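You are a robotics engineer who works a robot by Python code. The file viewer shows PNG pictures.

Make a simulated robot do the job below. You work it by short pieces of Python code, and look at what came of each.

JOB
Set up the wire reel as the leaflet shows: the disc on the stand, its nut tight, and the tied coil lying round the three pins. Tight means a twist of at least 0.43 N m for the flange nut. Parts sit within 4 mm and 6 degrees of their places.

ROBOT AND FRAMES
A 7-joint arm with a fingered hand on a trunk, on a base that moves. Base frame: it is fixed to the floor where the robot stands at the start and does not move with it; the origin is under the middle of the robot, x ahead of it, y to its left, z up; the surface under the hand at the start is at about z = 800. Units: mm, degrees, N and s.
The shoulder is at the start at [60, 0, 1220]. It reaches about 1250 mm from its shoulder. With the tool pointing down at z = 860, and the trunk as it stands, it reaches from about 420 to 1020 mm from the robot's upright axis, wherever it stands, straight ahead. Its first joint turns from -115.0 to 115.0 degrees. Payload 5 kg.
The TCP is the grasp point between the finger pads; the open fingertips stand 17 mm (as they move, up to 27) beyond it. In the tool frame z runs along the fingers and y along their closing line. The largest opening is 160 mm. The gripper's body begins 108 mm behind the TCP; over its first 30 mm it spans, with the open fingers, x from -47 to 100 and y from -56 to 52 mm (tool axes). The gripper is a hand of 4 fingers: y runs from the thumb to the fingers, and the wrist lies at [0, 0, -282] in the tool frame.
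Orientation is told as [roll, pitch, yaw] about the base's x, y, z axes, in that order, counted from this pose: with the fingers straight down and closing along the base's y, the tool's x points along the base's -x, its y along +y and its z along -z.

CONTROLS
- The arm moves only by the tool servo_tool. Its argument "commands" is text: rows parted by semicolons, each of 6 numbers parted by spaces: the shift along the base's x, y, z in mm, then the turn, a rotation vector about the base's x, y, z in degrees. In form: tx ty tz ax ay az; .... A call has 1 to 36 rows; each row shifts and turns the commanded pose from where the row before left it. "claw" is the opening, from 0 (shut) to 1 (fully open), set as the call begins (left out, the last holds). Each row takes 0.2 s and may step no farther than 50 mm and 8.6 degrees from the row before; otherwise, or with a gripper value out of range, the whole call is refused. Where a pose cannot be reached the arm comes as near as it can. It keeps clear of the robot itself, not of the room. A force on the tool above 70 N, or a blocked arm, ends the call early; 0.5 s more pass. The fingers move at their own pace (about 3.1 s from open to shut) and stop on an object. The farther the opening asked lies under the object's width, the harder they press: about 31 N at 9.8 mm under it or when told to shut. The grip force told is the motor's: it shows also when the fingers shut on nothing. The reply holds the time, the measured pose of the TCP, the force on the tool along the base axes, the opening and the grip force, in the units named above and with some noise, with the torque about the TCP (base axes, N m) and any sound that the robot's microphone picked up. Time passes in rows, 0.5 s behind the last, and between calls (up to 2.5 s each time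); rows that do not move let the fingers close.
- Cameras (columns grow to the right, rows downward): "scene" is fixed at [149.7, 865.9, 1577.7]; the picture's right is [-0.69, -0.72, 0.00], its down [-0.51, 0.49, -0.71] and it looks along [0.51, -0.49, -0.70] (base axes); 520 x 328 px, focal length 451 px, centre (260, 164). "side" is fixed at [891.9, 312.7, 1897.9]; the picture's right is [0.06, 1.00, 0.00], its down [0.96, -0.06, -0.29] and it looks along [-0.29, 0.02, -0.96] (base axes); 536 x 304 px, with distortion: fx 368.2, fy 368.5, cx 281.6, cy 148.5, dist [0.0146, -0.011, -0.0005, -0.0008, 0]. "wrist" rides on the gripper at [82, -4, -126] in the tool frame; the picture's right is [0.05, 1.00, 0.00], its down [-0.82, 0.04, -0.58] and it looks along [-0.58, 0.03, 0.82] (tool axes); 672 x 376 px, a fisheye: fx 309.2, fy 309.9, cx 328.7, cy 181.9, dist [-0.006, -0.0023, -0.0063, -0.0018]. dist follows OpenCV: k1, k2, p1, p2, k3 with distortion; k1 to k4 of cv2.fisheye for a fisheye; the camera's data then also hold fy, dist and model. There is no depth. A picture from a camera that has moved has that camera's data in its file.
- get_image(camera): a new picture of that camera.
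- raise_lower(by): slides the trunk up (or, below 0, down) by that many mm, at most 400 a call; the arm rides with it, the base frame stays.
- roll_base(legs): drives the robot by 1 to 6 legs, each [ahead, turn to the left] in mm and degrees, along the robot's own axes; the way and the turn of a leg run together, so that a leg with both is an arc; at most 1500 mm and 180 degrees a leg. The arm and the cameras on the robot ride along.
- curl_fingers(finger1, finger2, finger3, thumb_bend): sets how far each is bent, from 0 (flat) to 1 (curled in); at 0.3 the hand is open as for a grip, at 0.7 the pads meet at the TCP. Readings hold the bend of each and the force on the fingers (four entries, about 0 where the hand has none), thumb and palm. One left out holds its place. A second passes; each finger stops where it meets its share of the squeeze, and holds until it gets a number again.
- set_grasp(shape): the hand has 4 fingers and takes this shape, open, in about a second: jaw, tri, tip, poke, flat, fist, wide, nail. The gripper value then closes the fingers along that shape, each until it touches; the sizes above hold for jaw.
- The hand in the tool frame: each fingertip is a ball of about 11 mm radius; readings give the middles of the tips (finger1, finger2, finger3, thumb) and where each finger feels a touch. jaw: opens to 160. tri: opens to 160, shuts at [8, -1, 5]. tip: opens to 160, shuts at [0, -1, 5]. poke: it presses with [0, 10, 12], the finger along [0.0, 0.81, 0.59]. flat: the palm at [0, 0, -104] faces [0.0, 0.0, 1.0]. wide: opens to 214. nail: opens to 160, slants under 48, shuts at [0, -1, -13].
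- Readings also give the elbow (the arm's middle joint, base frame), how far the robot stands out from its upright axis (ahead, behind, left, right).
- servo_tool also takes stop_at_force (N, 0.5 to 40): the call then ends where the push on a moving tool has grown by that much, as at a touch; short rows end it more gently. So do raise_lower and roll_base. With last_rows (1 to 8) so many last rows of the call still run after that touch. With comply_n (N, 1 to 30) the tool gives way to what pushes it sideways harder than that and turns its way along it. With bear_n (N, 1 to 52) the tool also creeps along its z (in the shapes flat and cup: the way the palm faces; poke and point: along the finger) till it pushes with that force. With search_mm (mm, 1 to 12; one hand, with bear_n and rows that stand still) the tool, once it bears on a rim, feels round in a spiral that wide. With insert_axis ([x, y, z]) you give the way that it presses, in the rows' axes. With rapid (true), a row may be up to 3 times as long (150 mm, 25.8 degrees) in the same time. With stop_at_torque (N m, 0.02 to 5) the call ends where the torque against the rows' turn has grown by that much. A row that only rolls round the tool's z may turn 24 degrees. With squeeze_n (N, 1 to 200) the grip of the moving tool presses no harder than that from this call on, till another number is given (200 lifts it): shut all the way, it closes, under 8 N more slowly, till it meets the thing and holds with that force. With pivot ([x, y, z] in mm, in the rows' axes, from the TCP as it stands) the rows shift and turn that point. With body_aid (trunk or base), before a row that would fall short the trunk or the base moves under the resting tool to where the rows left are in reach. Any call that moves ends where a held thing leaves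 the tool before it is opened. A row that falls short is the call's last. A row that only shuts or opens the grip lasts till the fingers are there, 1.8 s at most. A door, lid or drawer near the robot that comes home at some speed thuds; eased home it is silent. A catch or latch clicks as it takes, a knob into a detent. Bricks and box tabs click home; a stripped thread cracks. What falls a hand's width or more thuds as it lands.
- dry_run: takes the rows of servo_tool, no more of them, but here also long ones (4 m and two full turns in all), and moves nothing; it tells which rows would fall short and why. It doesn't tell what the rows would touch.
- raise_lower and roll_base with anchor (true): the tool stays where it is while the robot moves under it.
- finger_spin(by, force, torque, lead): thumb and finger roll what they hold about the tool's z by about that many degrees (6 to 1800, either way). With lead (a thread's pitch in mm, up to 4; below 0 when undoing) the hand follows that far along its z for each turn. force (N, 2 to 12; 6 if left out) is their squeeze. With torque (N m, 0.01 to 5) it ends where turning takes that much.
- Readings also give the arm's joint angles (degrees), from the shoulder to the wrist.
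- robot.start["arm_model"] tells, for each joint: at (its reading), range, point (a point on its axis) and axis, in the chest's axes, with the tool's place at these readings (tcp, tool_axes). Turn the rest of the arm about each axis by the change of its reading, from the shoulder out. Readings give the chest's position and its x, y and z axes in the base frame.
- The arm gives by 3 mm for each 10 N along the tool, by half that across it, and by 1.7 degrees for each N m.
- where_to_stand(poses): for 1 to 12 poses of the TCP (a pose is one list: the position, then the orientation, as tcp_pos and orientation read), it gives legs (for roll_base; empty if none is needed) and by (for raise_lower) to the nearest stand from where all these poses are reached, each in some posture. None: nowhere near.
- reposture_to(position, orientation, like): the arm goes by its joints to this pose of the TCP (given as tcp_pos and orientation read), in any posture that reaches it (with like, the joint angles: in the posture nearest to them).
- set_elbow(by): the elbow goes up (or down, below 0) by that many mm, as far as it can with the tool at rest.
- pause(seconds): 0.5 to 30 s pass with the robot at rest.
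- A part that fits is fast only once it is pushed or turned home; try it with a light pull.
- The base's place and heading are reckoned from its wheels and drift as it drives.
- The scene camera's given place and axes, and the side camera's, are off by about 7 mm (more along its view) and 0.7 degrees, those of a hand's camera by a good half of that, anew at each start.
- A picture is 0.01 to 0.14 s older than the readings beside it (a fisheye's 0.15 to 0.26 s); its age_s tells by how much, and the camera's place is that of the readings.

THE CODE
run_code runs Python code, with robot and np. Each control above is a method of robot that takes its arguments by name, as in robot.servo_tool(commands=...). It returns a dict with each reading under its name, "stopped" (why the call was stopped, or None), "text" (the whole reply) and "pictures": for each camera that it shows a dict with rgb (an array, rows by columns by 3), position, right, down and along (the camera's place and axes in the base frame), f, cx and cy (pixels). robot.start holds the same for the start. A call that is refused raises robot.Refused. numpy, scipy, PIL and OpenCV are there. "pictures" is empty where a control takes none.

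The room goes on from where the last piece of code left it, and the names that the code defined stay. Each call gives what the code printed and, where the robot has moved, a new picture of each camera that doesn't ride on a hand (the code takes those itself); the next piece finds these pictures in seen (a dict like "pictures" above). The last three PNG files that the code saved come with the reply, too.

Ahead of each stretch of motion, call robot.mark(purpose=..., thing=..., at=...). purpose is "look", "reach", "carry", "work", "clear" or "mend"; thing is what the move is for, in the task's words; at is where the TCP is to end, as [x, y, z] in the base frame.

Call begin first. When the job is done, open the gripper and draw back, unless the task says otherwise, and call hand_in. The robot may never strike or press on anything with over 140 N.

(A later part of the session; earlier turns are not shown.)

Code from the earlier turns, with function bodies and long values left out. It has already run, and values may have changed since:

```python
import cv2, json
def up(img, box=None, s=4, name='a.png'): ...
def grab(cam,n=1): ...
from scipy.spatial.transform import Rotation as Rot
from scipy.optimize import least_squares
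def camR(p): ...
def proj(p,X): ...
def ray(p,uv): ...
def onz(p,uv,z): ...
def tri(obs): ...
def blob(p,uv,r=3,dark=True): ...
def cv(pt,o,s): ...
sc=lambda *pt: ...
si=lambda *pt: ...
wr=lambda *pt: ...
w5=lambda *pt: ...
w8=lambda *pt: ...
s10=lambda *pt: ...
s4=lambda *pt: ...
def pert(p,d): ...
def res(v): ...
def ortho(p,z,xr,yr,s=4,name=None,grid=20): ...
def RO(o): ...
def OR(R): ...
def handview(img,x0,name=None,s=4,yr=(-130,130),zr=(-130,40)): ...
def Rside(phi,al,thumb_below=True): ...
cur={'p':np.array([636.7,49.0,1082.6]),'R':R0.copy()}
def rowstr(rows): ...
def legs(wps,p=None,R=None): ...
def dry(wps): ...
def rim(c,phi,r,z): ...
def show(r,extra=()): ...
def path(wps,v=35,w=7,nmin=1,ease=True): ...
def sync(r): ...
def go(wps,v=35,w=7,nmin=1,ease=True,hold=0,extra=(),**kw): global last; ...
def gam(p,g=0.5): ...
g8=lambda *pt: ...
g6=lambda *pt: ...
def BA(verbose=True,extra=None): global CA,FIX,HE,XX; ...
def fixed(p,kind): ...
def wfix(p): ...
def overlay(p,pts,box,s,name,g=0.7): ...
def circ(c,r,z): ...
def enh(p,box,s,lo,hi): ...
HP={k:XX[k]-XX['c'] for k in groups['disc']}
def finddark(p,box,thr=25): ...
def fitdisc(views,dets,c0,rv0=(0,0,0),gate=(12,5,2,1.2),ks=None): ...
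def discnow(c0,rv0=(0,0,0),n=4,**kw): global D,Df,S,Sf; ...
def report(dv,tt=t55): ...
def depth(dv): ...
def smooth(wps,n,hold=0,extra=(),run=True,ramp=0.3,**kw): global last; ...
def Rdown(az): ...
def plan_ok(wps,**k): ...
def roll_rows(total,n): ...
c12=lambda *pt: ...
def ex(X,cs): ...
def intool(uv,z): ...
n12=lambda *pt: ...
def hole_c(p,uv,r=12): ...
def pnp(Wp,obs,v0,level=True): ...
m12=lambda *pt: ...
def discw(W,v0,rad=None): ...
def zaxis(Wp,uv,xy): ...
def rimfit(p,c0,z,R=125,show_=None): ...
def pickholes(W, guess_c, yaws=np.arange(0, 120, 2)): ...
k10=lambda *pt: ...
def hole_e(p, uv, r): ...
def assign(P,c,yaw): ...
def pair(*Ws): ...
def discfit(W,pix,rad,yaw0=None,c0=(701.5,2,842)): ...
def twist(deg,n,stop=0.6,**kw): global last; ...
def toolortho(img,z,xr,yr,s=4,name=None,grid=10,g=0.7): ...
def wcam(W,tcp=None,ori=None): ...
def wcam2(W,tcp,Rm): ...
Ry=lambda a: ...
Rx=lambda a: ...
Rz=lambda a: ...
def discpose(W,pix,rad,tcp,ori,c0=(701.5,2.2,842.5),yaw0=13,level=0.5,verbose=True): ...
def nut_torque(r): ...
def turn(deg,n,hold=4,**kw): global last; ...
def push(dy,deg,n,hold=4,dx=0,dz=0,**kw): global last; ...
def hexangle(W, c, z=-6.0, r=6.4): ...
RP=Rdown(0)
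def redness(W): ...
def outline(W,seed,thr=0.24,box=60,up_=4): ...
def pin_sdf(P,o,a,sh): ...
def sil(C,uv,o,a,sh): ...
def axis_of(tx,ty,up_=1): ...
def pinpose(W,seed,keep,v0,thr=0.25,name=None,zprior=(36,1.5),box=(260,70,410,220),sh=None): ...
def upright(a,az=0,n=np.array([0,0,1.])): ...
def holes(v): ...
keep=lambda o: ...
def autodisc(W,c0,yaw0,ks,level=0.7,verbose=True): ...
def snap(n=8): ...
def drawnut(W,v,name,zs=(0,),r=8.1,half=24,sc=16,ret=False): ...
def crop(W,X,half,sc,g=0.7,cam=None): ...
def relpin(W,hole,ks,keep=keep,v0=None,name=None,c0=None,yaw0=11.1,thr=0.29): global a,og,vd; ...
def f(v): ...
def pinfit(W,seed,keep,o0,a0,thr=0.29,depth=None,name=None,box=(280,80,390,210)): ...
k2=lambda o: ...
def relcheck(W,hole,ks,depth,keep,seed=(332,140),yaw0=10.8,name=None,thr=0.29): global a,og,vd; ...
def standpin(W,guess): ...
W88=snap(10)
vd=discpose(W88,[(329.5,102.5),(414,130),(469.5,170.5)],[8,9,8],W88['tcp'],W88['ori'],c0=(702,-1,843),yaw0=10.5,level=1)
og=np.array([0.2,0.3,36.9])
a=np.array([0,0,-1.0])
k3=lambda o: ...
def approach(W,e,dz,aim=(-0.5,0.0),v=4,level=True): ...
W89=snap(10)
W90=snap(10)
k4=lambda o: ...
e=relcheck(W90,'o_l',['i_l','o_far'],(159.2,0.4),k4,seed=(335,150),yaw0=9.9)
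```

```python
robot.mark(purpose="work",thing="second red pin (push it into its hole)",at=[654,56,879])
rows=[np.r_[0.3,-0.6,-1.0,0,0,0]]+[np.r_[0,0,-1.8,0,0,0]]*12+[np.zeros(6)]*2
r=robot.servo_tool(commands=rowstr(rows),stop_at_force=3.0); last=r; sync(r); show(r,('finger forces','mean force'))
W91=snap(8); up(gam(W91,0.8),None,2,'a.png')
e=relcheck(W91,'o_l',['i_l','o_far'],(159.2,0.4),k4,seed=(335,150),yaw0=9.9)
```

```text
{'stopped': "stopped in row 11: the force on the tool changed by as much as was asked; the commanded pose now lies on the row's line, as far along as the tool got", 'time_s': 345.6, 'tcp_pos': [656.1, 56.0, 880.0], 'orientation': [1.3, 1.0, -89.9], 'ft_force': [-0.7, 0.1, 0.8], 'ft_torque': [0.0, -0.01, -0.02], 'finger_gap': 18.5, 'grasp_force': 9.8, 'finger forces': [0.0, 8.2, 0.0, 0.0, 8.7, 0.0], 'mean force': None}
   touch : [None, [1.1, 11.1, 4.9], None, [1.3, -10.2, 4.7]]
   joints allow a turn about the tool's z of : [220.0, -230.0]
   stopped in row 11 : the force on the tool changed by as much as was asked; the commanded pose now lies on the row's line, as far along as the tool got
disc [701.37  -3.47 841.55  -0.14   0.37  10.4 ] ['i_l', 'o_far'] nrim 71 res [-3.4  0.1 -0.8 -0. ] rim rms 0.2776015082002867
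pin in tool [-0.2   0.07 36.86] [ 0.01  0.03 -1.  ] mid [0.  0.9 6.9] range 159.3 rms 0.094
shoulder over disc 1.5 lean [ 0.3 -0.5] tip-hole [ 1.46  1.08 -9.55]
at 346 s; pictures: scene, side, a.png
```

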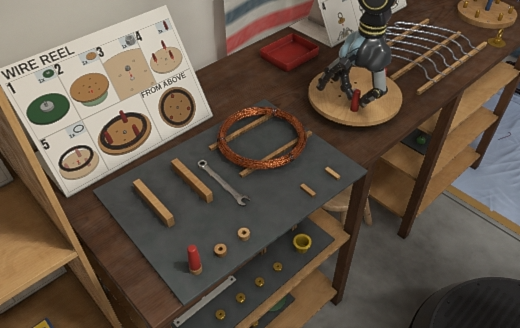

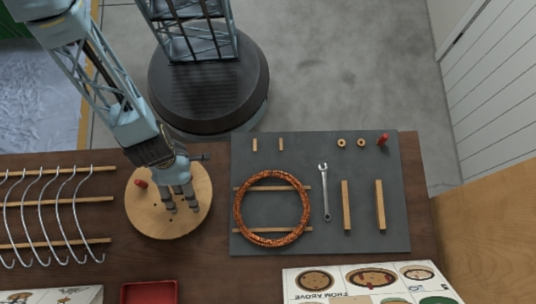

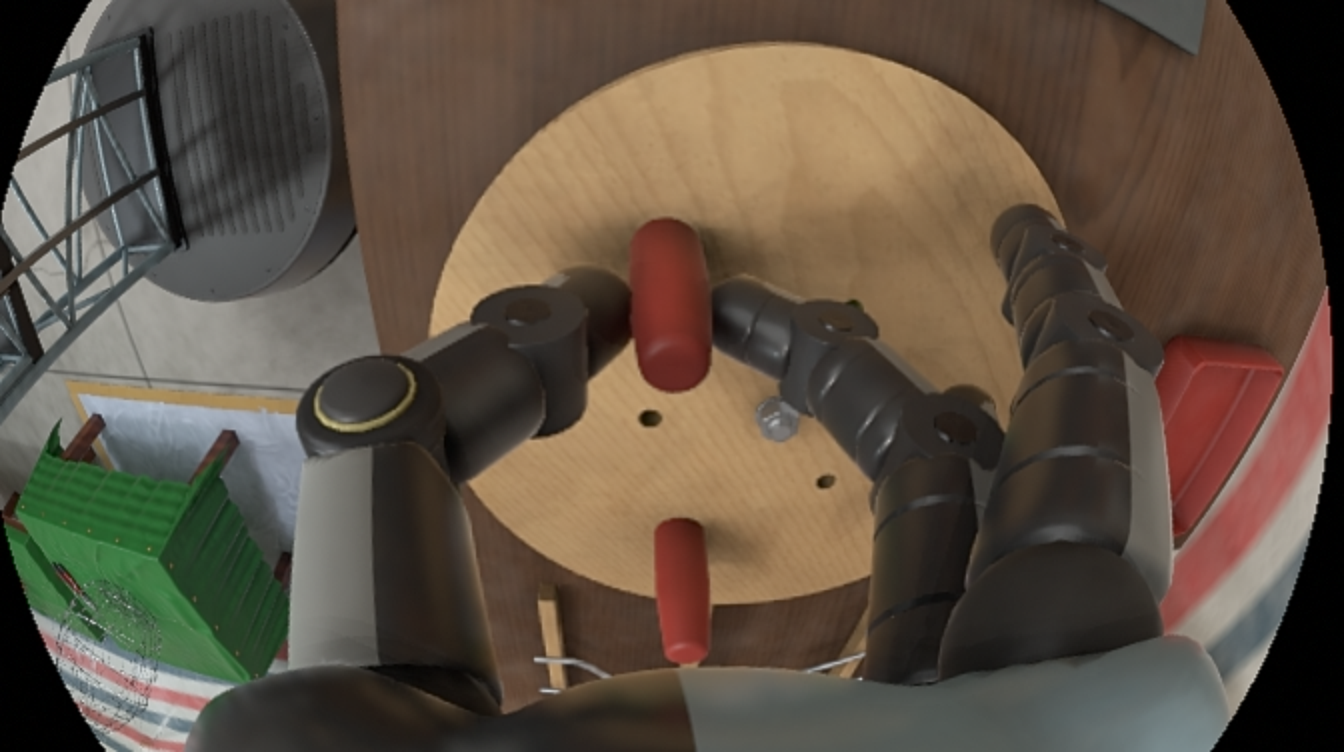

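```python
print(autodisc(W91,vd[:3],9.9,['i_near','i_r'],level=3))
robot.mark(purpose="clear",thing="second red pin",at=[654,70,932])
r=robot.servo_tool(commands=rowstr([np.zeros(6)]*3),claw=40/160,squeeze_n=200); last=r; show(r,('finger forces',))
assert r['finger_gap']>34 and max(r['finger forces'])<0.6
sync(r); p0=cur['p'].copy(); Rc=cur['R'].copy()
robot.mark(purpose="reach",thing="third red pin",at=[582,637,861])
wp=[(p0+[0,0,30],Rc),(p0+[-2,14,58],RP),((620,300,945),RP),((585,590,935),RP),((582.3,636.0,912),RP)]
smooth(wp,22,run=False,hold=3)
r=smooth(wp,22,hold=3,extra=('fingertips',))
W92=snap(8); up(gam(W92,0.8),None,2,'a.png')
pm=standpin(W92,[580.5,637.5])
```

```text
disc [701.07  -3.65 841.91   0.1    0.2    8.97] ['i_near', 'i_r'] nrim 71 res [ 0.  -0.1 -0.  -0.4] rim rms 1.7496194786350587
[701.07  -3.65 841.91   0.1    0.2    8.97]
{'stopped': None, 'time_s': 347.6, 'tcp_pos': [655.2, 55.7, 879.1], 'orientation': [1.3, 0.9, -89.9], 'ft_force': [0.3, 0.1, 0.6], 'ft_torque': [0.01, 0.02, 0.02], 'finger_gap': 41.6, 'grasp_force': 0.0, 'finger forces': [0.0, 0.0, 0.0, 0.0, 0.0, 0.0]}
   mean force : [-0.02, 0.15, 0.32]
   joints allow a turn about the tool's z of : [220.0, -230.0]
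max step (np.float64(42.173963749680695), np.float64(1.1746240649708604)) every row is in reach
{'stopped': None, 'time_s': 352.7, 'tcp_pos': [582.8, 637.3, 912.6], 'orientation': [-0.1, 0.0, -90.0], 'ft_force': [0.7, -0.3, 0.2], 'ft_torque': [0.0, 0.01, 0.0], 'finger_gap': 41.6, 'grasp_force': 0.1, 'fingertips': [[29.8, 121.7, -13.9], [0.1, 30.1, 6.8], [-29.9, 124.7, -14.7], [0.0, -33.4, 3.7]]}
   mean force : [0.12, 0.24, -0.25]
   joints allow a turn about the tool's z of : [150.0, -260.0]
  cmd [582.3 636.  912. ] [  0.   0. -90.]
pin at [579.82 637.2 ] rms 0.085 122
at 353 s; pictures: scene, side, a.png
```

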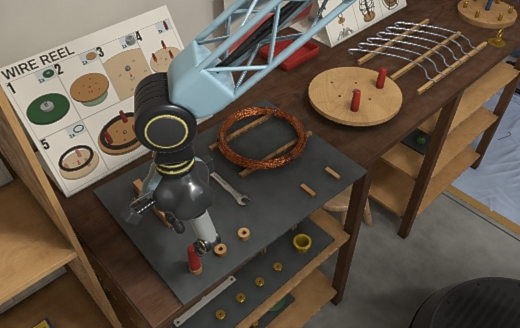

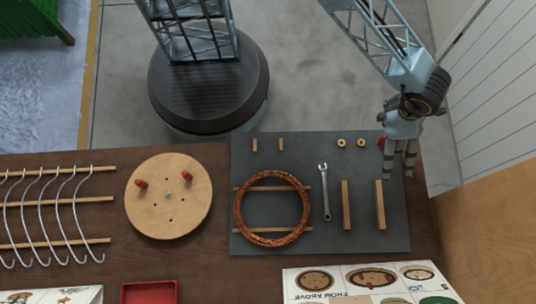

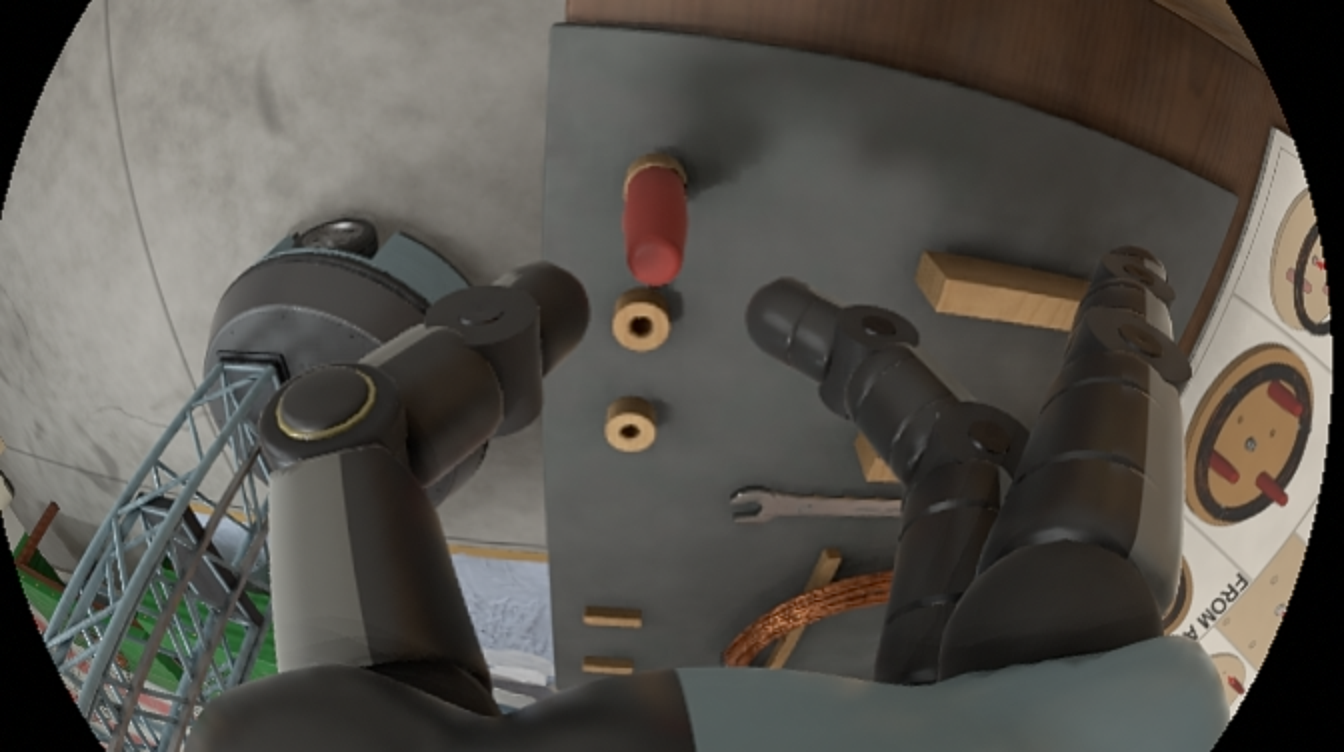

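```python
print(cur)
W=snap('w_now.png') if False else None
```

```text
{'p': array([582.3, 636. , 912. ]), 'R': array([[ 0.,  1.,  0.],
       [ 1.,  0.,  0.],
       [ 0.,  0., -1.]])}
at 353 s; pictures: none, as the robot has not moved
```

```python
print(pm, k3.shape if hasattr(k3,'shape') else k3)
robot.mark(purpose='reach',thing='third red pin',at=[580,637,861])
go([(np.array([582.0,636.3,861]),RP)],v=12,hold=2,claw=32/160)
W=snap(); p=standpin(W,pm); print('pin in tool',(RO(W['ori']).T@(np.r_[p,861]-np.array(W['tcp']))).round(1))
from PIL import Image
Image.fromarray(up(gam(W['frgb']),2) if False else W['rgb']).save('w.png')
```

```text
[579.82 637.2 ] <function <lambda> at 0x7fdb0a6fa2a0>
{'stopped': None, 'time_s': 354.8, 'tcp_pos': [582.2, 638.9, 859.9], 'orientation': [-0.2, 0.1, -90.0], 'ft_force': [-0.3, -0.3, 0.1], 'ft_torque': [0.0, 0.01, 0.0], 'finger_gap': 31.7, 'grasp_force': 0.0}
   mean force : [-0.08, 0.17, 0.17]
   joints allow a turn about the tool's z of : [150.0, -260.0]
  cmd [582.  636.3 861. ] [  0.   0. -90.]
pin at [579.54 638.5 ] rms 0.077 225
pin in tool [-0.4 -2.7 -1.1]
at 355 s; pictures: scene, side, w.png
```

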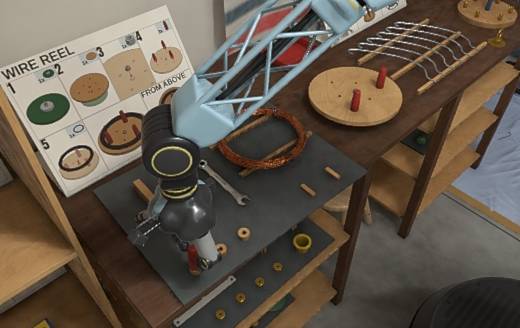

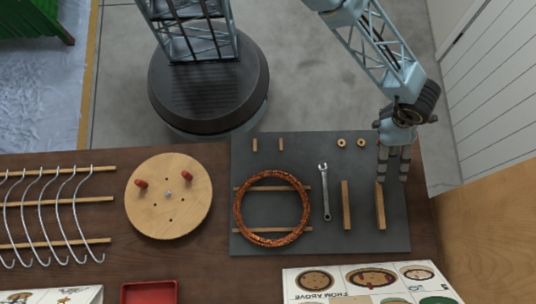

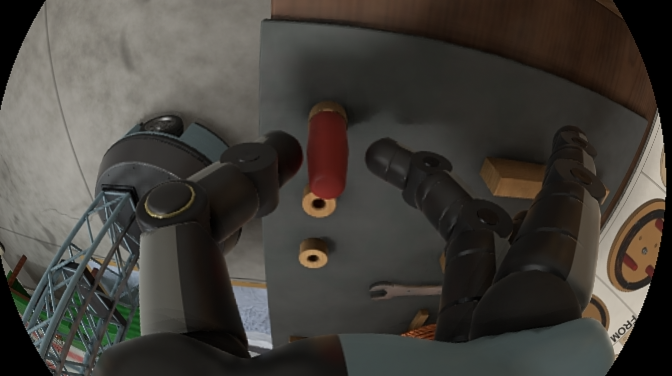

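```python
go([(cur['p']+np.array([-2.6,0,0]),RP)],v=1.3,hold=2)
W=snap(); p=standpin(W,pm); q=(RO(W['ori']).T@(np.r_[p,861]-np.array(W['tcp']))); print('pin in tool',q.round(1))
if abs(q[1])<1.8 and abs(q[0])<1.5:
    r=robot.servo_tool(commands=rowstr([np.zeros(6)]*4),claw=0,squeeze_n=10); last=r; show(r,('finger forces','touch','tips'))
    W=snap(); Image.fromarray(W['rgb']).save('w.png')
```

```text
{'stopped': None, 'time_s': 356.3, 'tcp_pos': [580.4, 636.6, 860.0], 'orientation': [-0.1, 0.1, -90.0], 'ft_force': [0.6, -0.2, -0.6], 'ft_torque': [0.0, 0.0, 0.02], 'finger_gap': 31.7, 'grasp_force': 0.1}
   mean force : [0.28, 0.15, -0.08]
   joints allow a turn about the tool's z of : [150.0, -260.0]
  cmd [579.4 636.3 861. ] [  0.   0. -90.]
pin at [581.1  636.76] rms 0.06 199
pin in tool [ 0.2  0.7 -1. ]
{'stopped': None, 'time_s': 358.3, 'tcp_pos': [580.1, 636.2, 859.6], 'orientation': [-0.1, 0.1, -90.0], 'ft_force': [0.6, -1.3, 0.4], 'ft_torque': [-0.02, 0.02, 0.02], 'finger_gap': 17.2, 'grasp_force': 9.9, 'finger forces': [0.1, 9.0, 0.1, 0.1, 8.5, 0.1], 'touch': [None, [2.4, 10.0, 6.2], None, [2.0, -11.9, 3.6]], 'tips': None}
   mean force : [0.34, 0.06, 0.2]
   joints allow a turn about the tool's z of : [150.0, -260.0]
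at 358 s; pictures: scene, side, w.png
```

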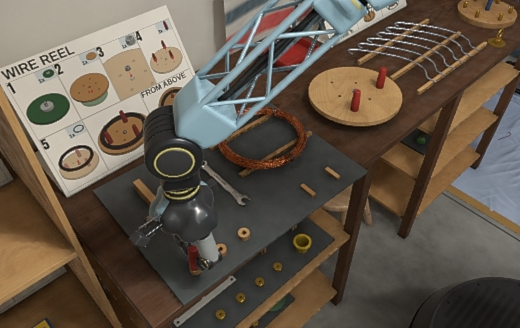

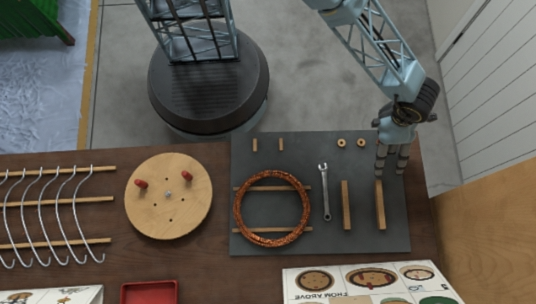

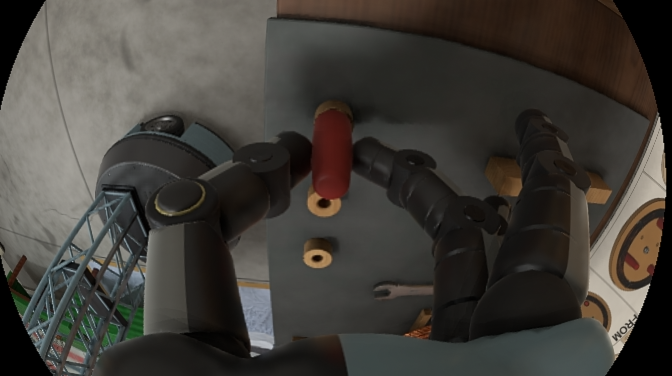

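```python
p0=cur['p'].copy()
hf=holes(vd)['o_far']; print(hf)
wps=[(p0+[0,0,22],RP),(p0+[3,-3,52],RP),(np.array([640,540,928.]),RP),(np.array([735,300,930.]),RP),(np.array([772,70,926.]),RP),(np.array([hf[0],hf[1]-2,910.]),RP)]
smooth(wps,30,hold=2,run=False)
robot.mark(purpose='carry',thing='third red pin',at=[round(hf[0]),round(hf[1]),880])
r=smooth(wps,30,hold=2,extra=('finger forces',))
W=snap(); Image.fromarray(W['rgb']).save('w.png')
```

```text
[775.36   6.8  841.05]
max step (np.float64(36.64370704310541), np.float64(1.90833280887811e-14)) every row is in reach
{'stopped': None, 'time_s': 364.8, 'tcp_pos': [776.9, 4.7, 908.6], 'orientation': [-0.1, 0.1, -90.0], 'ft_force': [0.5, 0.1, 0.5], 'ft_torque': [0.0, -0.02, 0.01], 'finger_gap': 17.3, 'grasp_force': 10.3, 'finger forces': [0.0, 8.9, 0.0, 0.0, 9.1, 0.0]}
   mean force : [0.15, -0.16, -0.29]
   touch : [None, [2.1, 9.8, 5.4], None, [1.0, -11.1, 4.0]]
   joints allow a turn about the tool's z of : [210.0, -220.0]
  cmd [775.36   4.8  910.  ] [  0.   0. -90.]
at 365 s; pictures: scene, side, w.png
```

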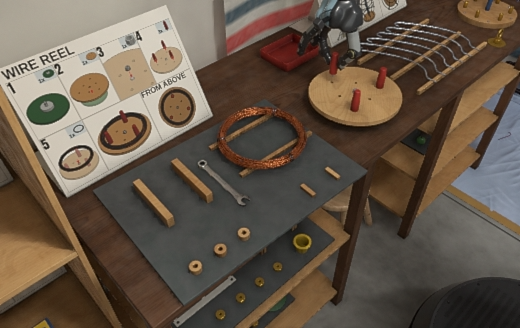

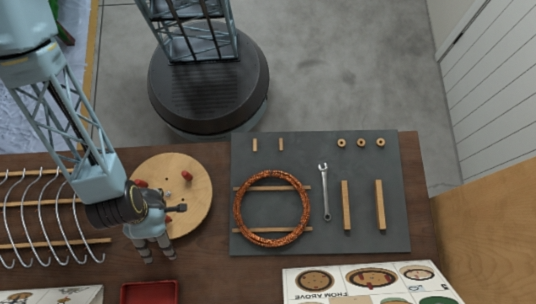

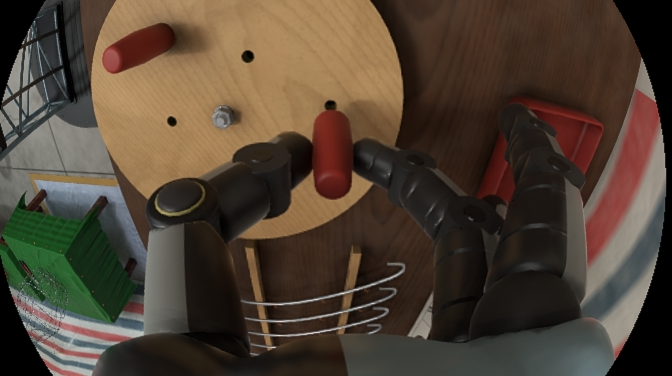

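```python
print(HP.keys(), vd)
Cw=wcam2(W,W['tcp'],RO(W['ori']))
for k,h in holes(vd).items(): print(k,h.round(1),proj(Cw,h)[0].round(1))
og=np.array([0.2,0.3,36.9]); a=np.array([0,0,-1.])
```

```text
dict_keys(['c', 'o_far', 'o_r', 'o_l', 'i_near', 'i_r', 'i_l']) [701.37  -3.47 841.55  -0.14   0.37  10.4 ]
o_far [775.4   6.8 841.1] [329.7 103.3]
o_r [673.3 -72.7 841.9] [205.2 190.4]
o_l [655.5  55.5 841.7] [159.7  39.6]
i_near [656.   -9.8 841.9] [172.5 123.2]
i_r [729.5 -39.6 841.5] [266.4 158.8]
i_l [718.6  39.  841.3] [245.7  56.5]
at 365 s; pictures: none, as the robot has not moved
```

```python
e=relcheck(W,'o_far',['o_far','i_near','i_l'],(159.2,0.4),k3,seed=(333,150),yaw0=10,name='pf.png')
```

```text
disc [701.49  -2.61 841.86   0.11   0.31   8.89] ['o_far', 'i_near', 'i_l'] nrim 54 res [-0.1  0.   0.4 -0.   0.  -0. ] rim rms 0.16911486607522386
pin in tool [-0.51 -0.38 36.37] [-0.01  0.   -1.  ] mid [-0.9 -0.3  6.4] range 159.2 rms 0.094
shoulder over disc 30.8 lean [ 0.3 -0.8] tip-hole [ 0.67 -1.28 19.76]
at 365 s; pictures: pf.png
```

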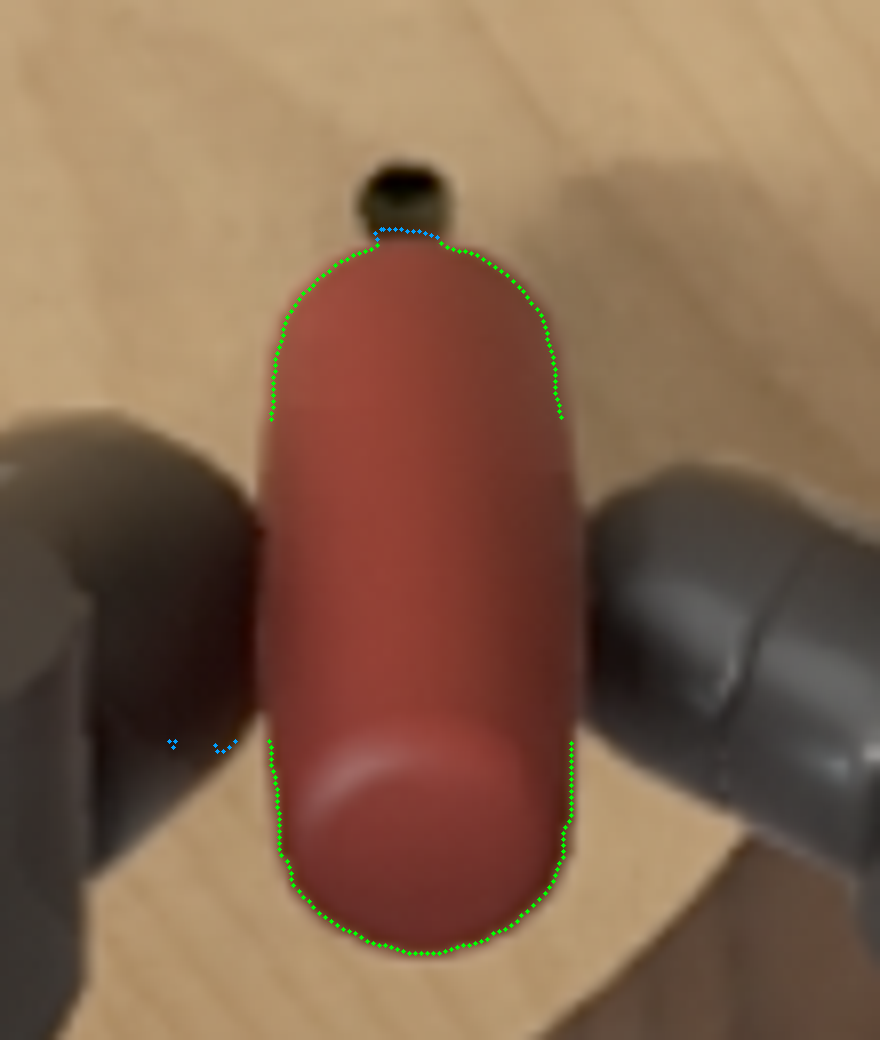

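```python
approach(W,e,-16.5)
W=snap(); e=relcheck(W,'o_far',['i_near','i_l'],(159.2,0.4),k3,seed=(333,150),yaw0=9)
Image.fromarray(W['rgb']).save('w.png')
```

```text
{'stopped': None, 'time_s': 366.7, 'tcp_pos': [774.5, 8.3, 892.0], 'orientation': [0.6, -0.5, -90.0], 'ft_force': [0.0, 0.3, -0.7], 'ft_torque': [0.01, -0.01, 0.0], 'finger_gap': 17.3, 'grasp_force': 9.5, 'finger forces': [0.0, 9.0, 0.0, 0.1, 9.2, 0.0]}
   mean force : [0.45, 0.06, -0.14]
   touch : [None, [1.7, 10.1, 5.9], None, [0.9, -10.6, 4.2]]
   joints allow a turn about the tool's z of : [210.0, -220.0]
  cmd [773.91   6.77 893.49] [  0.34  -0.82 -90.  ]
disc [701.8   -1.7  841.53   0.25   0.24   8.85] ['i_near', 'i_l'] nrim 53 res [ 0.3 -0.1 -0.   0.1] rim rms 0.22979591830390864
pin in tool [-0.62 -0.81 36.29] [-0.01  0.02 -1.  ] mid [-0.9 -0.1  6.3] range 159.2 rms 0.097
shoulder over disc 14.5 lean [ 0.8 -0.1] tip-hole [-2.13  0.81  3.45]
at 367 s; pictures: scene, side, w.png
```

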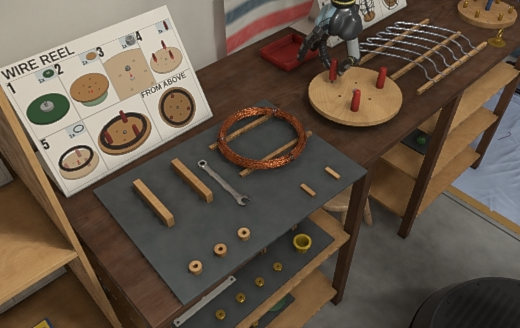

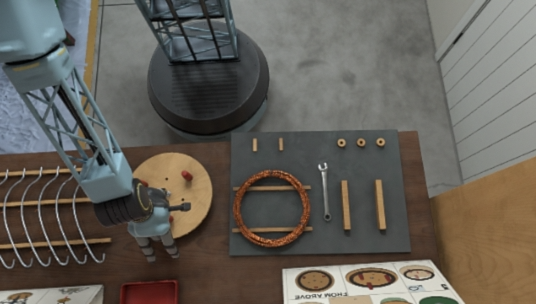

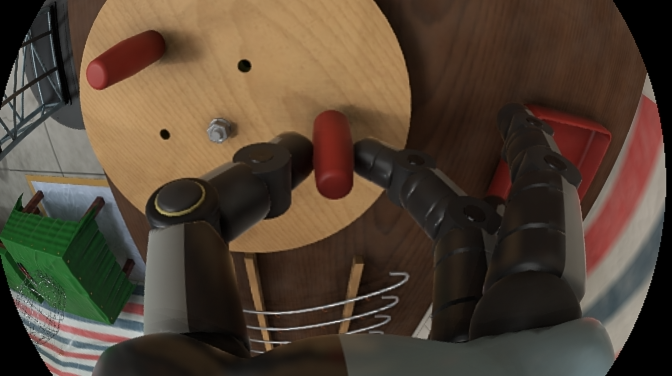

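```python
approach(W,e,-1.5,v=1.2,level=False)
W=snap(); e=relcheck(W,'o_far',['i_near','i_l'],(159.2,0.4),k3,seed=(333,150),yaw0=9)
```

```text
{'stopped': None, 'time_s': 367.6, 'tcp_pos': [775.3, 5.2, 891.0], 'orientation': [0.6, -0.5, -90.0], 'ft_force': [0.1, 0.3, 0.1], 'ft_torque': [0.01, 0.0, 0.01], 'finger_gap': 17.3, 'grasp_force': 10.0, 'finger forces': [0.0, 9.0, 0.0, 0.0, 9.1, 0.0]}
   mean force : [0.62, 0.49, -0.21]
   touch : [None, [2.0, 9.9, 6.5], None, [0.9, -10.5, 3.1]]
   joints allow a turn about the tool's z of : [210.0, -220.0]
  cmd [775.54   5.96 891.99] [  0.34  -0.82 -90.  ]
disc [700.5   -3.1  842.3    0.27   0.21   8.79] ['i_near', 'i_l'] nrim 53 res [ 0.2 -0.1 -0.1  0.1] rim rms 0.1682512004057259
pin in tool [-0.61 -0.83 36.29] [-0.01  0.03 -1.  ] mid [-0.9 -0.1  6.3] range 159.2 rms 0.094
shoulder over disc 12.7 lean [ 0.8 -0.1] tip-hole [-0.06 -0.79  1.66]
at 368 s; pictures: scene, side
```

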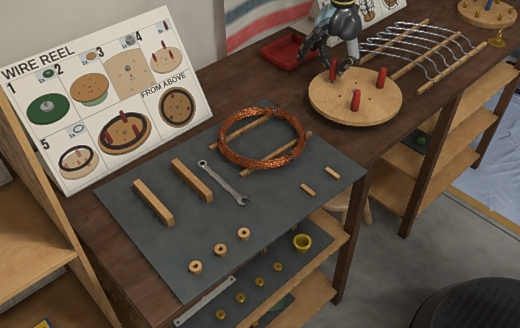

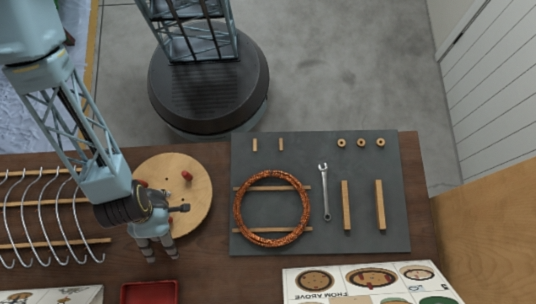

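```python
go([(cur['p']+np.array([0.2,0.2,-16.2]),cur['R'])],v=1.8,ease=False,hold=1,stop_at_force=3,extra=('finger forces',))
W=snap(); e=relcheck(W,'o_far',['i_near','i_l'],(159.2,0.4),k3,seed=(333,150),yaw0=9)
Image.fromarray(W['rgb']).save('w.png')
```

```text
{'stopped': "stopped in row 11: the force on the tool changed by as much as was asked; the commanded pose now lies on the row's line, as far along as the tool got", 'time_s': 370.3, 'tcp_pos': [775.3, 5.0, 878.7], 'orientation': [0.6, -0.5, -90.0], 'ft_force': [-0.4, 0.3, 0.9], 'ft_torque': [-0.05, -0.04, 0.04], 'finger_gap': 17.4, 'grasp_force': 10.3, 'finger forces': [0.0, 9.6, 0.0, 0.0, 9.8, 0.0]}
   touch : [None, [1.0, 9.6, 5.2], None, [0.9, -11.1, 3.8]]
   joints allow a turn about the tool's z of : [210.0, -220.0]
   stopped in row 11 : the force on the tool changed by as much as was asked; the commanded pose now lies on the row's line, as far along as the tool got
  cmd [775.3   5.  878.7] [  0.6  -0.5 -90. ]
disc [700.88  -4.25 843.33   0.25   0.32   8.84] ['i_near', 'i_l'] nrim 53 res [ 0.3 -0.1 -0.1  0. ] rim rms 0.6334112141252843
pin in tool [-0.56 -0.52 36.25] [-0.01  0.02 -1.  ] mid [-1.   0.1  6.3] range 159.2 rms 0.079
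shoulder over disc -0.5 lean [ 0.6 -0.4] tip-hole [ -0.08   0.2  -11.49]
at 370 s; pictures: scene, side, w.png
```

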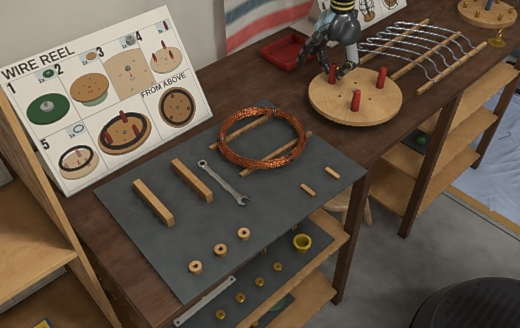

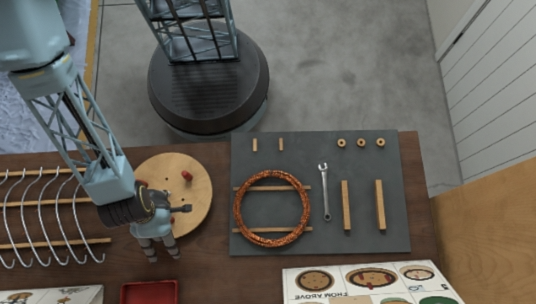

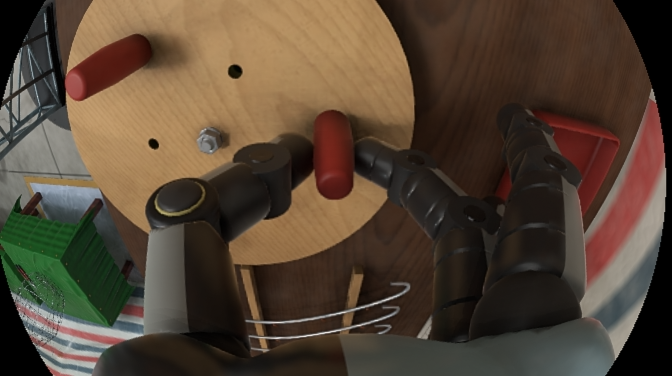

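```python
robot.mark(purpose='clear',thing='third red pin',at=[775,5,945])
r=robot.servo_tool(commands=rowstr([np.zeros(6)]*3),claw=42/160,squeeze_n=200); last=r; show(r,('finger forces',))
W=snap(); Image.fromarray(W['rgb']).save('w.png')
print({k:v for k,v in r.items() if k not in('pictures','text')})
```

```text
{'stopped': None, 'time_s': 372.4, 'tcp_pos': [775.3, 5.0, 878.3], 'orientation': [0.6, -0.5, -90.0], 'ft_force': [-0.1, -0.8, 0.1], 'ft_torque': [-0.02, -0.01, 0.0], 'finger_gap': 43.3, 'grasp_force': 0.0, 'finger forces': [0.0, 0.0, 0.1, 0.0, 0.0, 0.0]}
   mean force : [0.16, 0.16, 0.54]
   joints allow a turn about the tool's z of : [210.0, -220.0]
{'stopped': None, 'time_s': 372.4, 'tcp_pos': [775.3, 5.0, 878.3], 'orientation': [0.6, -0.5, -90.0], 'ft_force': [-0.1, -0.8, 0.1], 'mean force': [0.16, 0.16, 0.54], 'ft_torque': [-0.02, -0.01, 0.0], 'finger_gap': 43.3, 'grasp_force': 0.0, 'shape': 'tip', 'bend': [0.01, 0.59, 0.02, 0.59], 'finger forces': [0.0, 0.0, 0.1, 0.0, 0.0, 0.0], 'fingertips': [[29.8, 124.7, -14.5], [0.1, 32.5, 6.2], [-29.6, 123.9, -13.8], [0.1, -34.3, 4.0]], 'joint angles': [6.7, 50.2, 10.6, 94.6, -15.0, 36.0, 12.2], 'elbow': [467.4, -41.2, 1505.5], "joints allow a turn about the tool's z of": [210.0, -220.0], 'trunk travel left (down, up)': [-573.0, 417.0], 'robot x, y, heading': [2.4, 2.1, -0.1], 'stands out': [915.0, 310.0, 350.0, 350.0], 'chest position': [-0.3, 0.6, 1218.2], 'chest axes': [[1.0, 0.0, -0.0001], [0.0, 1.0, -0.0001], [0.0001, 0.0001, 1.0]]}
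at 372 s; pictures: scene, side, w.png
```

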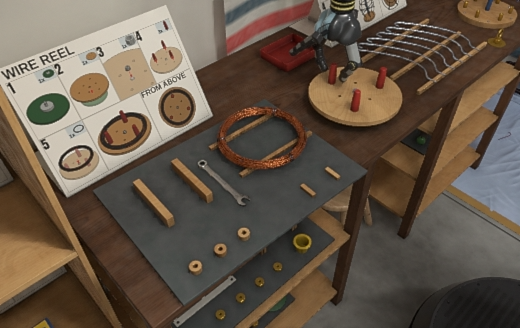

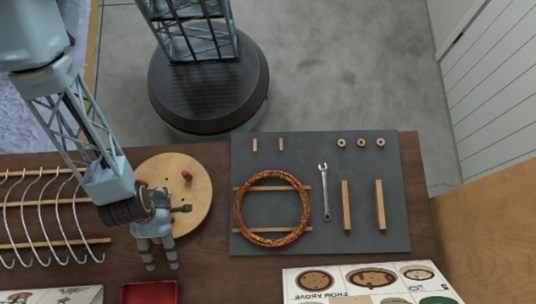

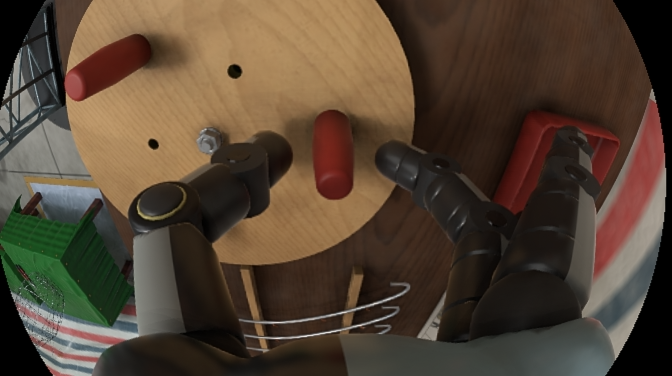

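```python
S=grab('scene',10); D=grab('side',10)
Sf=fixed(S,'scene'); Df=fixed(D,'side')
i1=ortho(Sf,831,(620,900),(160,440),s=3); i2=ortho(Df,831,(620,900),(160,440),s=3)
Image.fromarray(np.hstack([(255*(i1/255.)**0.7).astype(np.uint8),(255*(i2/255.)**0.7).astype(np.uint8)])).save('o.png')
Image.fromarray(S['rgb']).crop((40,80,220,200)).resize((1440,960),Image.BICUBIC).save('leaf.png')
```

```text
at 372 s; pictures: o.png, leaf.png
```

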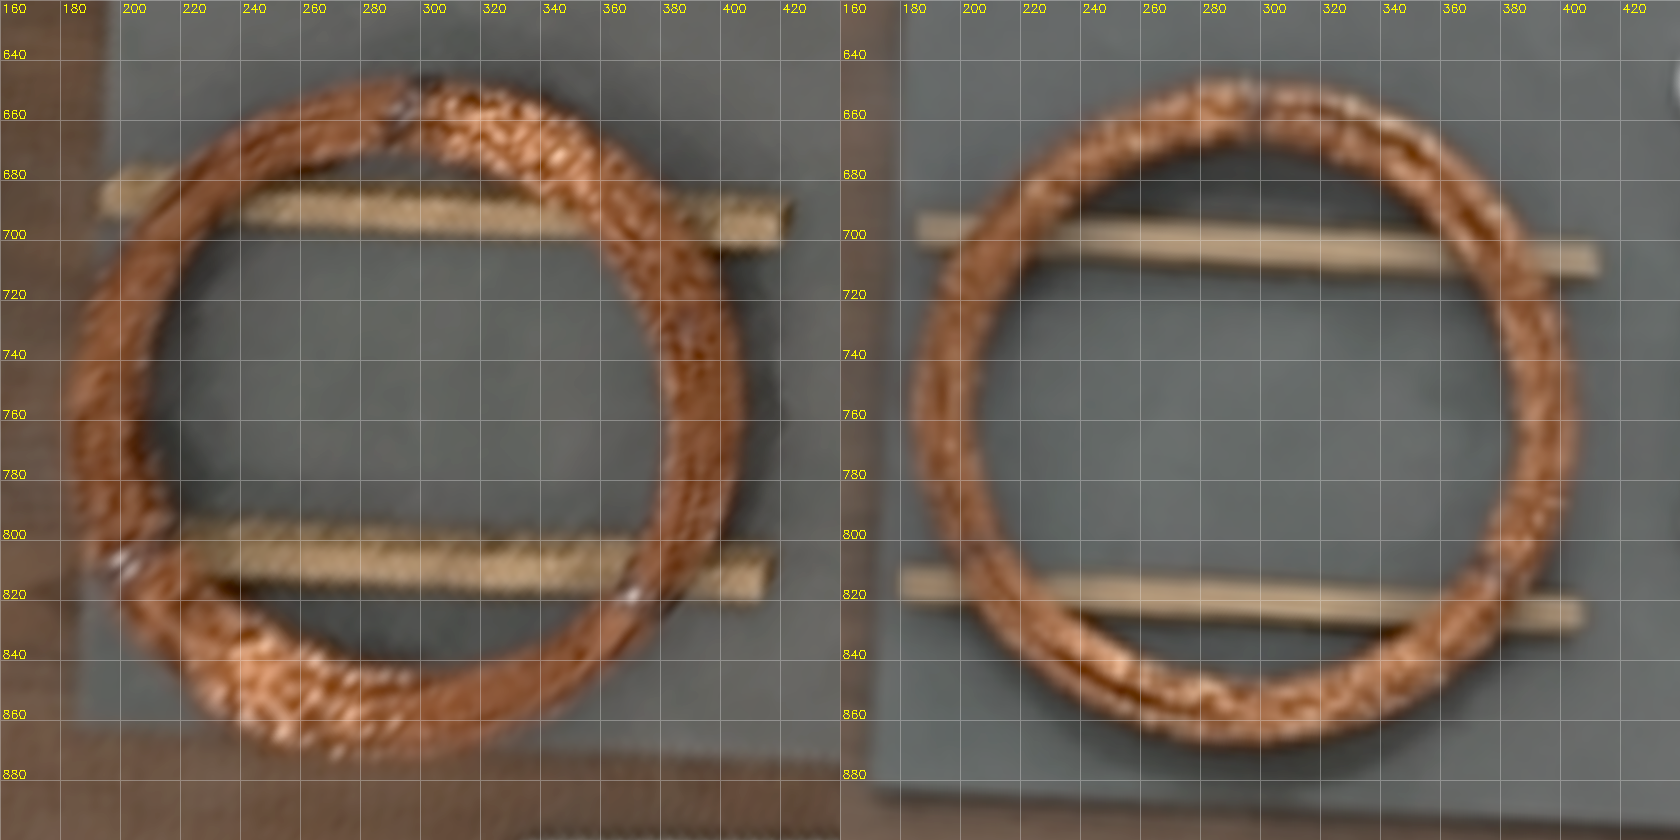

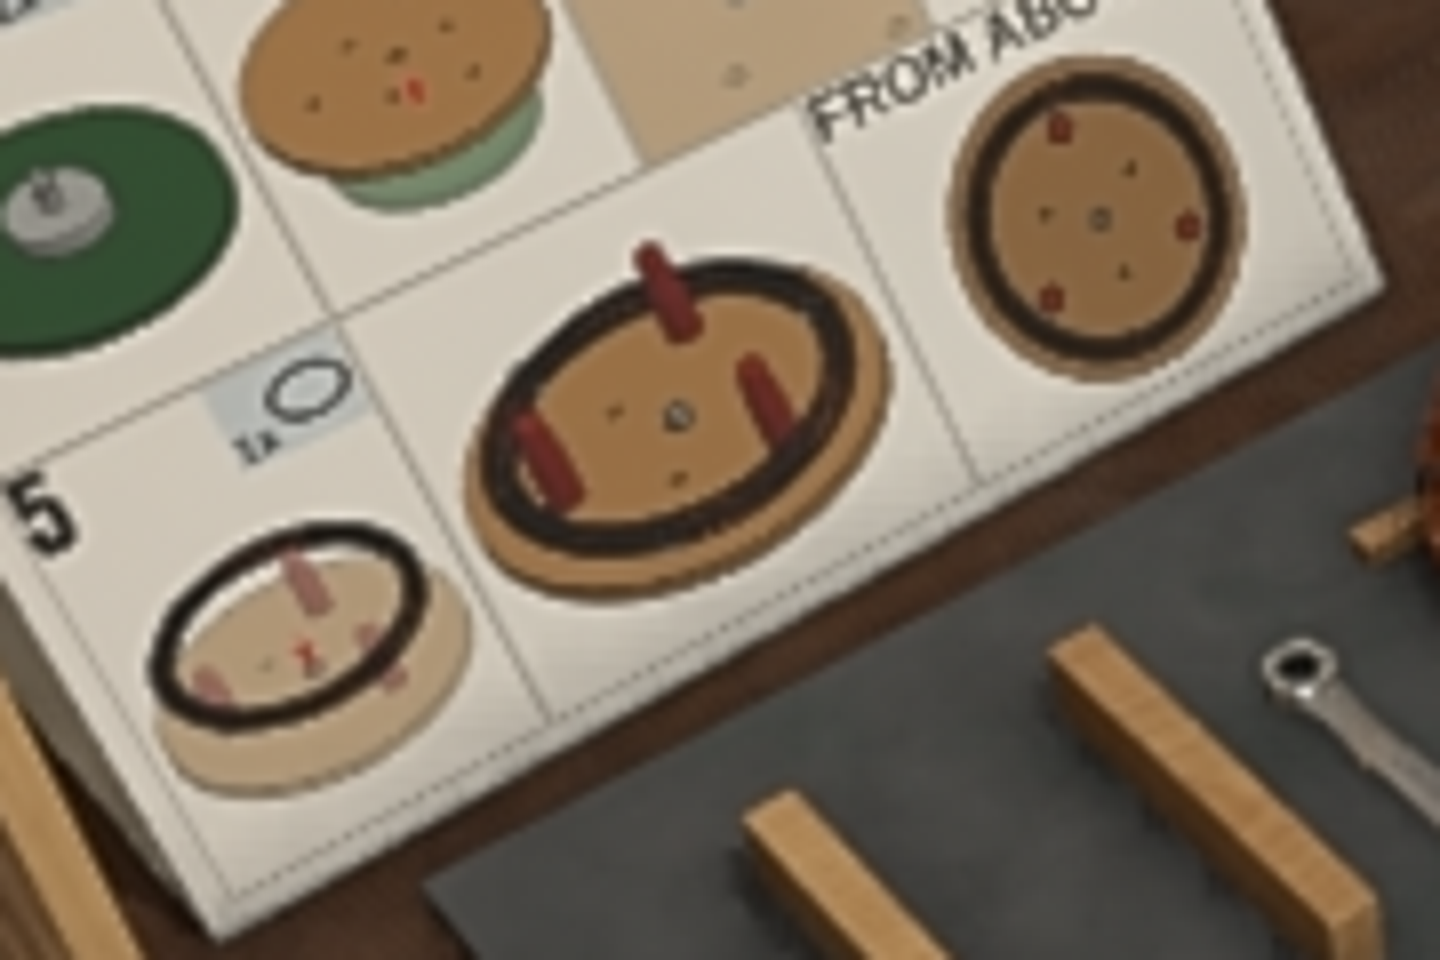

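```python
from scipy import ndimage as ndi
TH=np.radians(np.arange(0,360,1.0))
def ringpts(c,n,Rr=100.,th=TH):
    n=np.array(n,float); n/=np.linalg.norm(n); e1=np.cross([0,1,0],n); e1/=np.linalg.norm(e1); e2=np.cross(n,e1)
    return np.array(c)+Rr*(np.outer(np.cos(th),e1)+np.outer(np.sin(th),e2))
def raydist(o,d,c,n,Rr):
    P=ringpts(c,n,Rr)-o; t=d@P.T; D2=(P*P).sum(1)[None]-t*t; i=D2.argmin(1); k=np.arange(len(d))
    a_,b_,c_=D2[k,i-1],D2[k,i],D2[k,(i+1)%len(TH)]; m=b_-(a_-c_)**2/(8*(a_-2*b_+c_)+1e-9)
    return np.sqrt(np.maximum(m,0))
def ringedges(C,img,c,n,Rr=100.,rs=10.,win=5.,step=3,minc=0.05):
    f=ndi.gaussian_filter(img.astype(np.float32),(0.6,0.6,0)); R_,G_,B_=f[...,0],f[...,1],f[...,2]
    th=np.radians(np.arange(0,360,step)); P=ringpts(c,n,Rr,th); T=ringpts(c,n,Rr,th+1e-3)-P; T/=np.linalg.norm(T,axis=1)[:,None]
    out=[]; H,Wd=R_.shape
    for p,t,a_ in zip(P,T,th):
        v=p-C['position']; v/=np.linalg.norm(v); s=np.cross(t,v); ns=np.linalg.norm(s)
        if ns<0.35: continue
        s/=ns
        for sg in(1,-1):
            u=np.arange(rs-win-2,rs+win+2,0.2); uv=proj(C,p+np.outer(u*sg,s)).astype(np.float32)
            if uv[:,0].min()<3 or uv[:,0].max()>Wd-4 or uv[:,1].min()<2 or uv[:,1].max()>H-3: continue
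            col=cv2.remap(f,uv[None,:,0],uv[None,:,1],cv2.INTER_LINEAR)[0]
            ci,co=col[:12].mean(0),col[-12:].mean(0)
            ix=lambda q:(q[...,0]-q[...,1])/(q[...,0]+q[...,1]+1e-3)
            if ix(ci)<0.2 or ix(ci)>0.43 or ix(ci)-ix(co)<minc or ci[0]<35 or co.sum()<25: continue
            # mixing fraction from chroma that is insensitive to the copper's brightness
            k=ci[1]/ci[0]; g=col[:,1]-k*col[:,0]; go_=co[1]-k*co[0]
            if go_<5: continue
            fr=g/go_; j=len(fr)-1-np.argmax(fr[::-1]<0.5)
            if j<6 or j>len(fr)-7: continue
            w=(0.5-fr[j])/(fr[j+1]-fr[j]+1e-6); out.append(np.r_[uv[j]+(uv[j+1]-uv[j])*w,np.degrees(a_),sg])
    return np.array(out)
def ringfit(views,c,n=(0,0,1),Rr=100.,rs=10.,free=(),win=5.,it=2,prior=None,name=None):
    """views: list of (cam,img,weight)"""
    v=np.r_[c,np.degrees(np.array(n[:2])/n[2]),Rr,rs]; idx=[0,1]+list(free)
    for k in range(it):
        nn=lambda v: np.r_[np.radians(v[3:5]),1]
        E=[ringedges(C,im,v[:3],nn(v),v[5],v[6],win=win if k==0 else 3.) for C,im,w in views]
        Ds=[ray(C,e_[:,:2]) for (C,_,_),e_ in zip(views,E)]; Ds=[d/np.linalg.norm(d,axis=1)[:,None] for d in Ds]
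        def f(x):
            q=v.copy(); q[idx]=x
            r=[(raydist(np.array(C['position']),d,q[:3],nn(q),q[5])-q[6])*w for (C,_,w),d in zip(views,Ds)]
            return np.concatenate(r+([prior(q)] if prior else []))
        s=least_squares(f,v[idx],loss='cauchy',f_scale=0.8); v[idx]=s.x
    print('ring',v.round(2),'n',[len(e_) for e_ in E],'med',np.median(abs(s.fun)).round(2))
    if name:
        ims=[]
        for (C,im,w),e_ in zip(views,E):
            sc=2 if im.shape[1]>600 else 5
            P=proj(C,ringpts(v[:3],nn(v),v[5])); x0,y0=(0,0) if sc==2 else np.maximum(P.mean(0).astype(int)-[70,60],0); x1,y1=(im.shape[1],im.shape[0]) if sc==2 else (x0+140,y0+120)
            o=np.array(Image.fromarray((255*(np.clip(im,0,255)/255.)**0.7).astype(np.uint8)).crop((x0,y0,x1,y1)).resize(((x1-x0)*sc,(y1-y0)*sc),Image.BICUBIC))
            for q in e_: cv2.circle(o,tuple(int(x) for x in (q[:2]-[x0,y0]+0.5)*sc),2,(0,255,0),-1)
            for q in P[::3]: cv2.circle(o,tuple(int(x) for x in (q-[x0,y0]+0.5)*sc),1,(0,200,255),-1)
            ims.append(o)
        h=max(i.shape[0] for i in ims); Image.fromarray(np.hstack([np.pad(i,((0,h-i.shape[0]),(0,0),(0,0))) for i in ims])).save(name)
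    return v
vr=ringfit([(Sf,S['frgb'],1),(Df,D['frgb'],1)],(757,296,831),free=(2,3,4,5,6),name='rf.png')
RC=Rdown(87.4)@Rx(6); print(RC.round(3),OR(RC))
p0=cur['p'].copy()
wps=[(p0+[0,0,35],cur['R']),(p0+[-1,8,62],cur['R']@Rz(-3)),(np.array([762,110,952.]),Rdown(50)@Rx(3)),(np.array([753,199,915.]),RC)]
pts=smooth(wps,18,hold=0,run=False); print([OR(q).round(0).tolist() for _,q in pts])
```

```text
ring [758.89 295.41 828.75   0.65   0.49  99.62  10.99] n [229, 221] med 0.5
[[-1.    0.04 -0.01]
 [ 0.04  0.99 -0.1 ]
 [ 0.   -0.1  -0.99]] [-6.   0.  -2.6]
max step (np.float64(23.751913387343837), np.float64(6.898876706112394)) every row is in reach
[[1.0, -1.0, -90.0], [1.0, -1.0, -90.0], [1.0, -1.0, -89.0], [0.0, -1.0, -85.0], [-0.0, -1.0, -79.0], [-1.0, -1.0, -72.0], [-1.0, -1.0, -65.0], [-2.0, -1.0, -58.0], [-2.0, -0.0, -51.0], [-3.0, -0.0, -44.0], [-3.0, -0.0, -37.0], [-4.0, -0.0, -30.0], [-4.0, -0.0, -24.0], [-5.0, -0.0, -17.0], [-5.0, -0.0, -11.0], [-6.0, -0.0, -7.0], [-6.0, -0.0, -4.0], [-6.0, 0.0, -3.0]]
at 372 s; pictures: scene, side, rf.png
```

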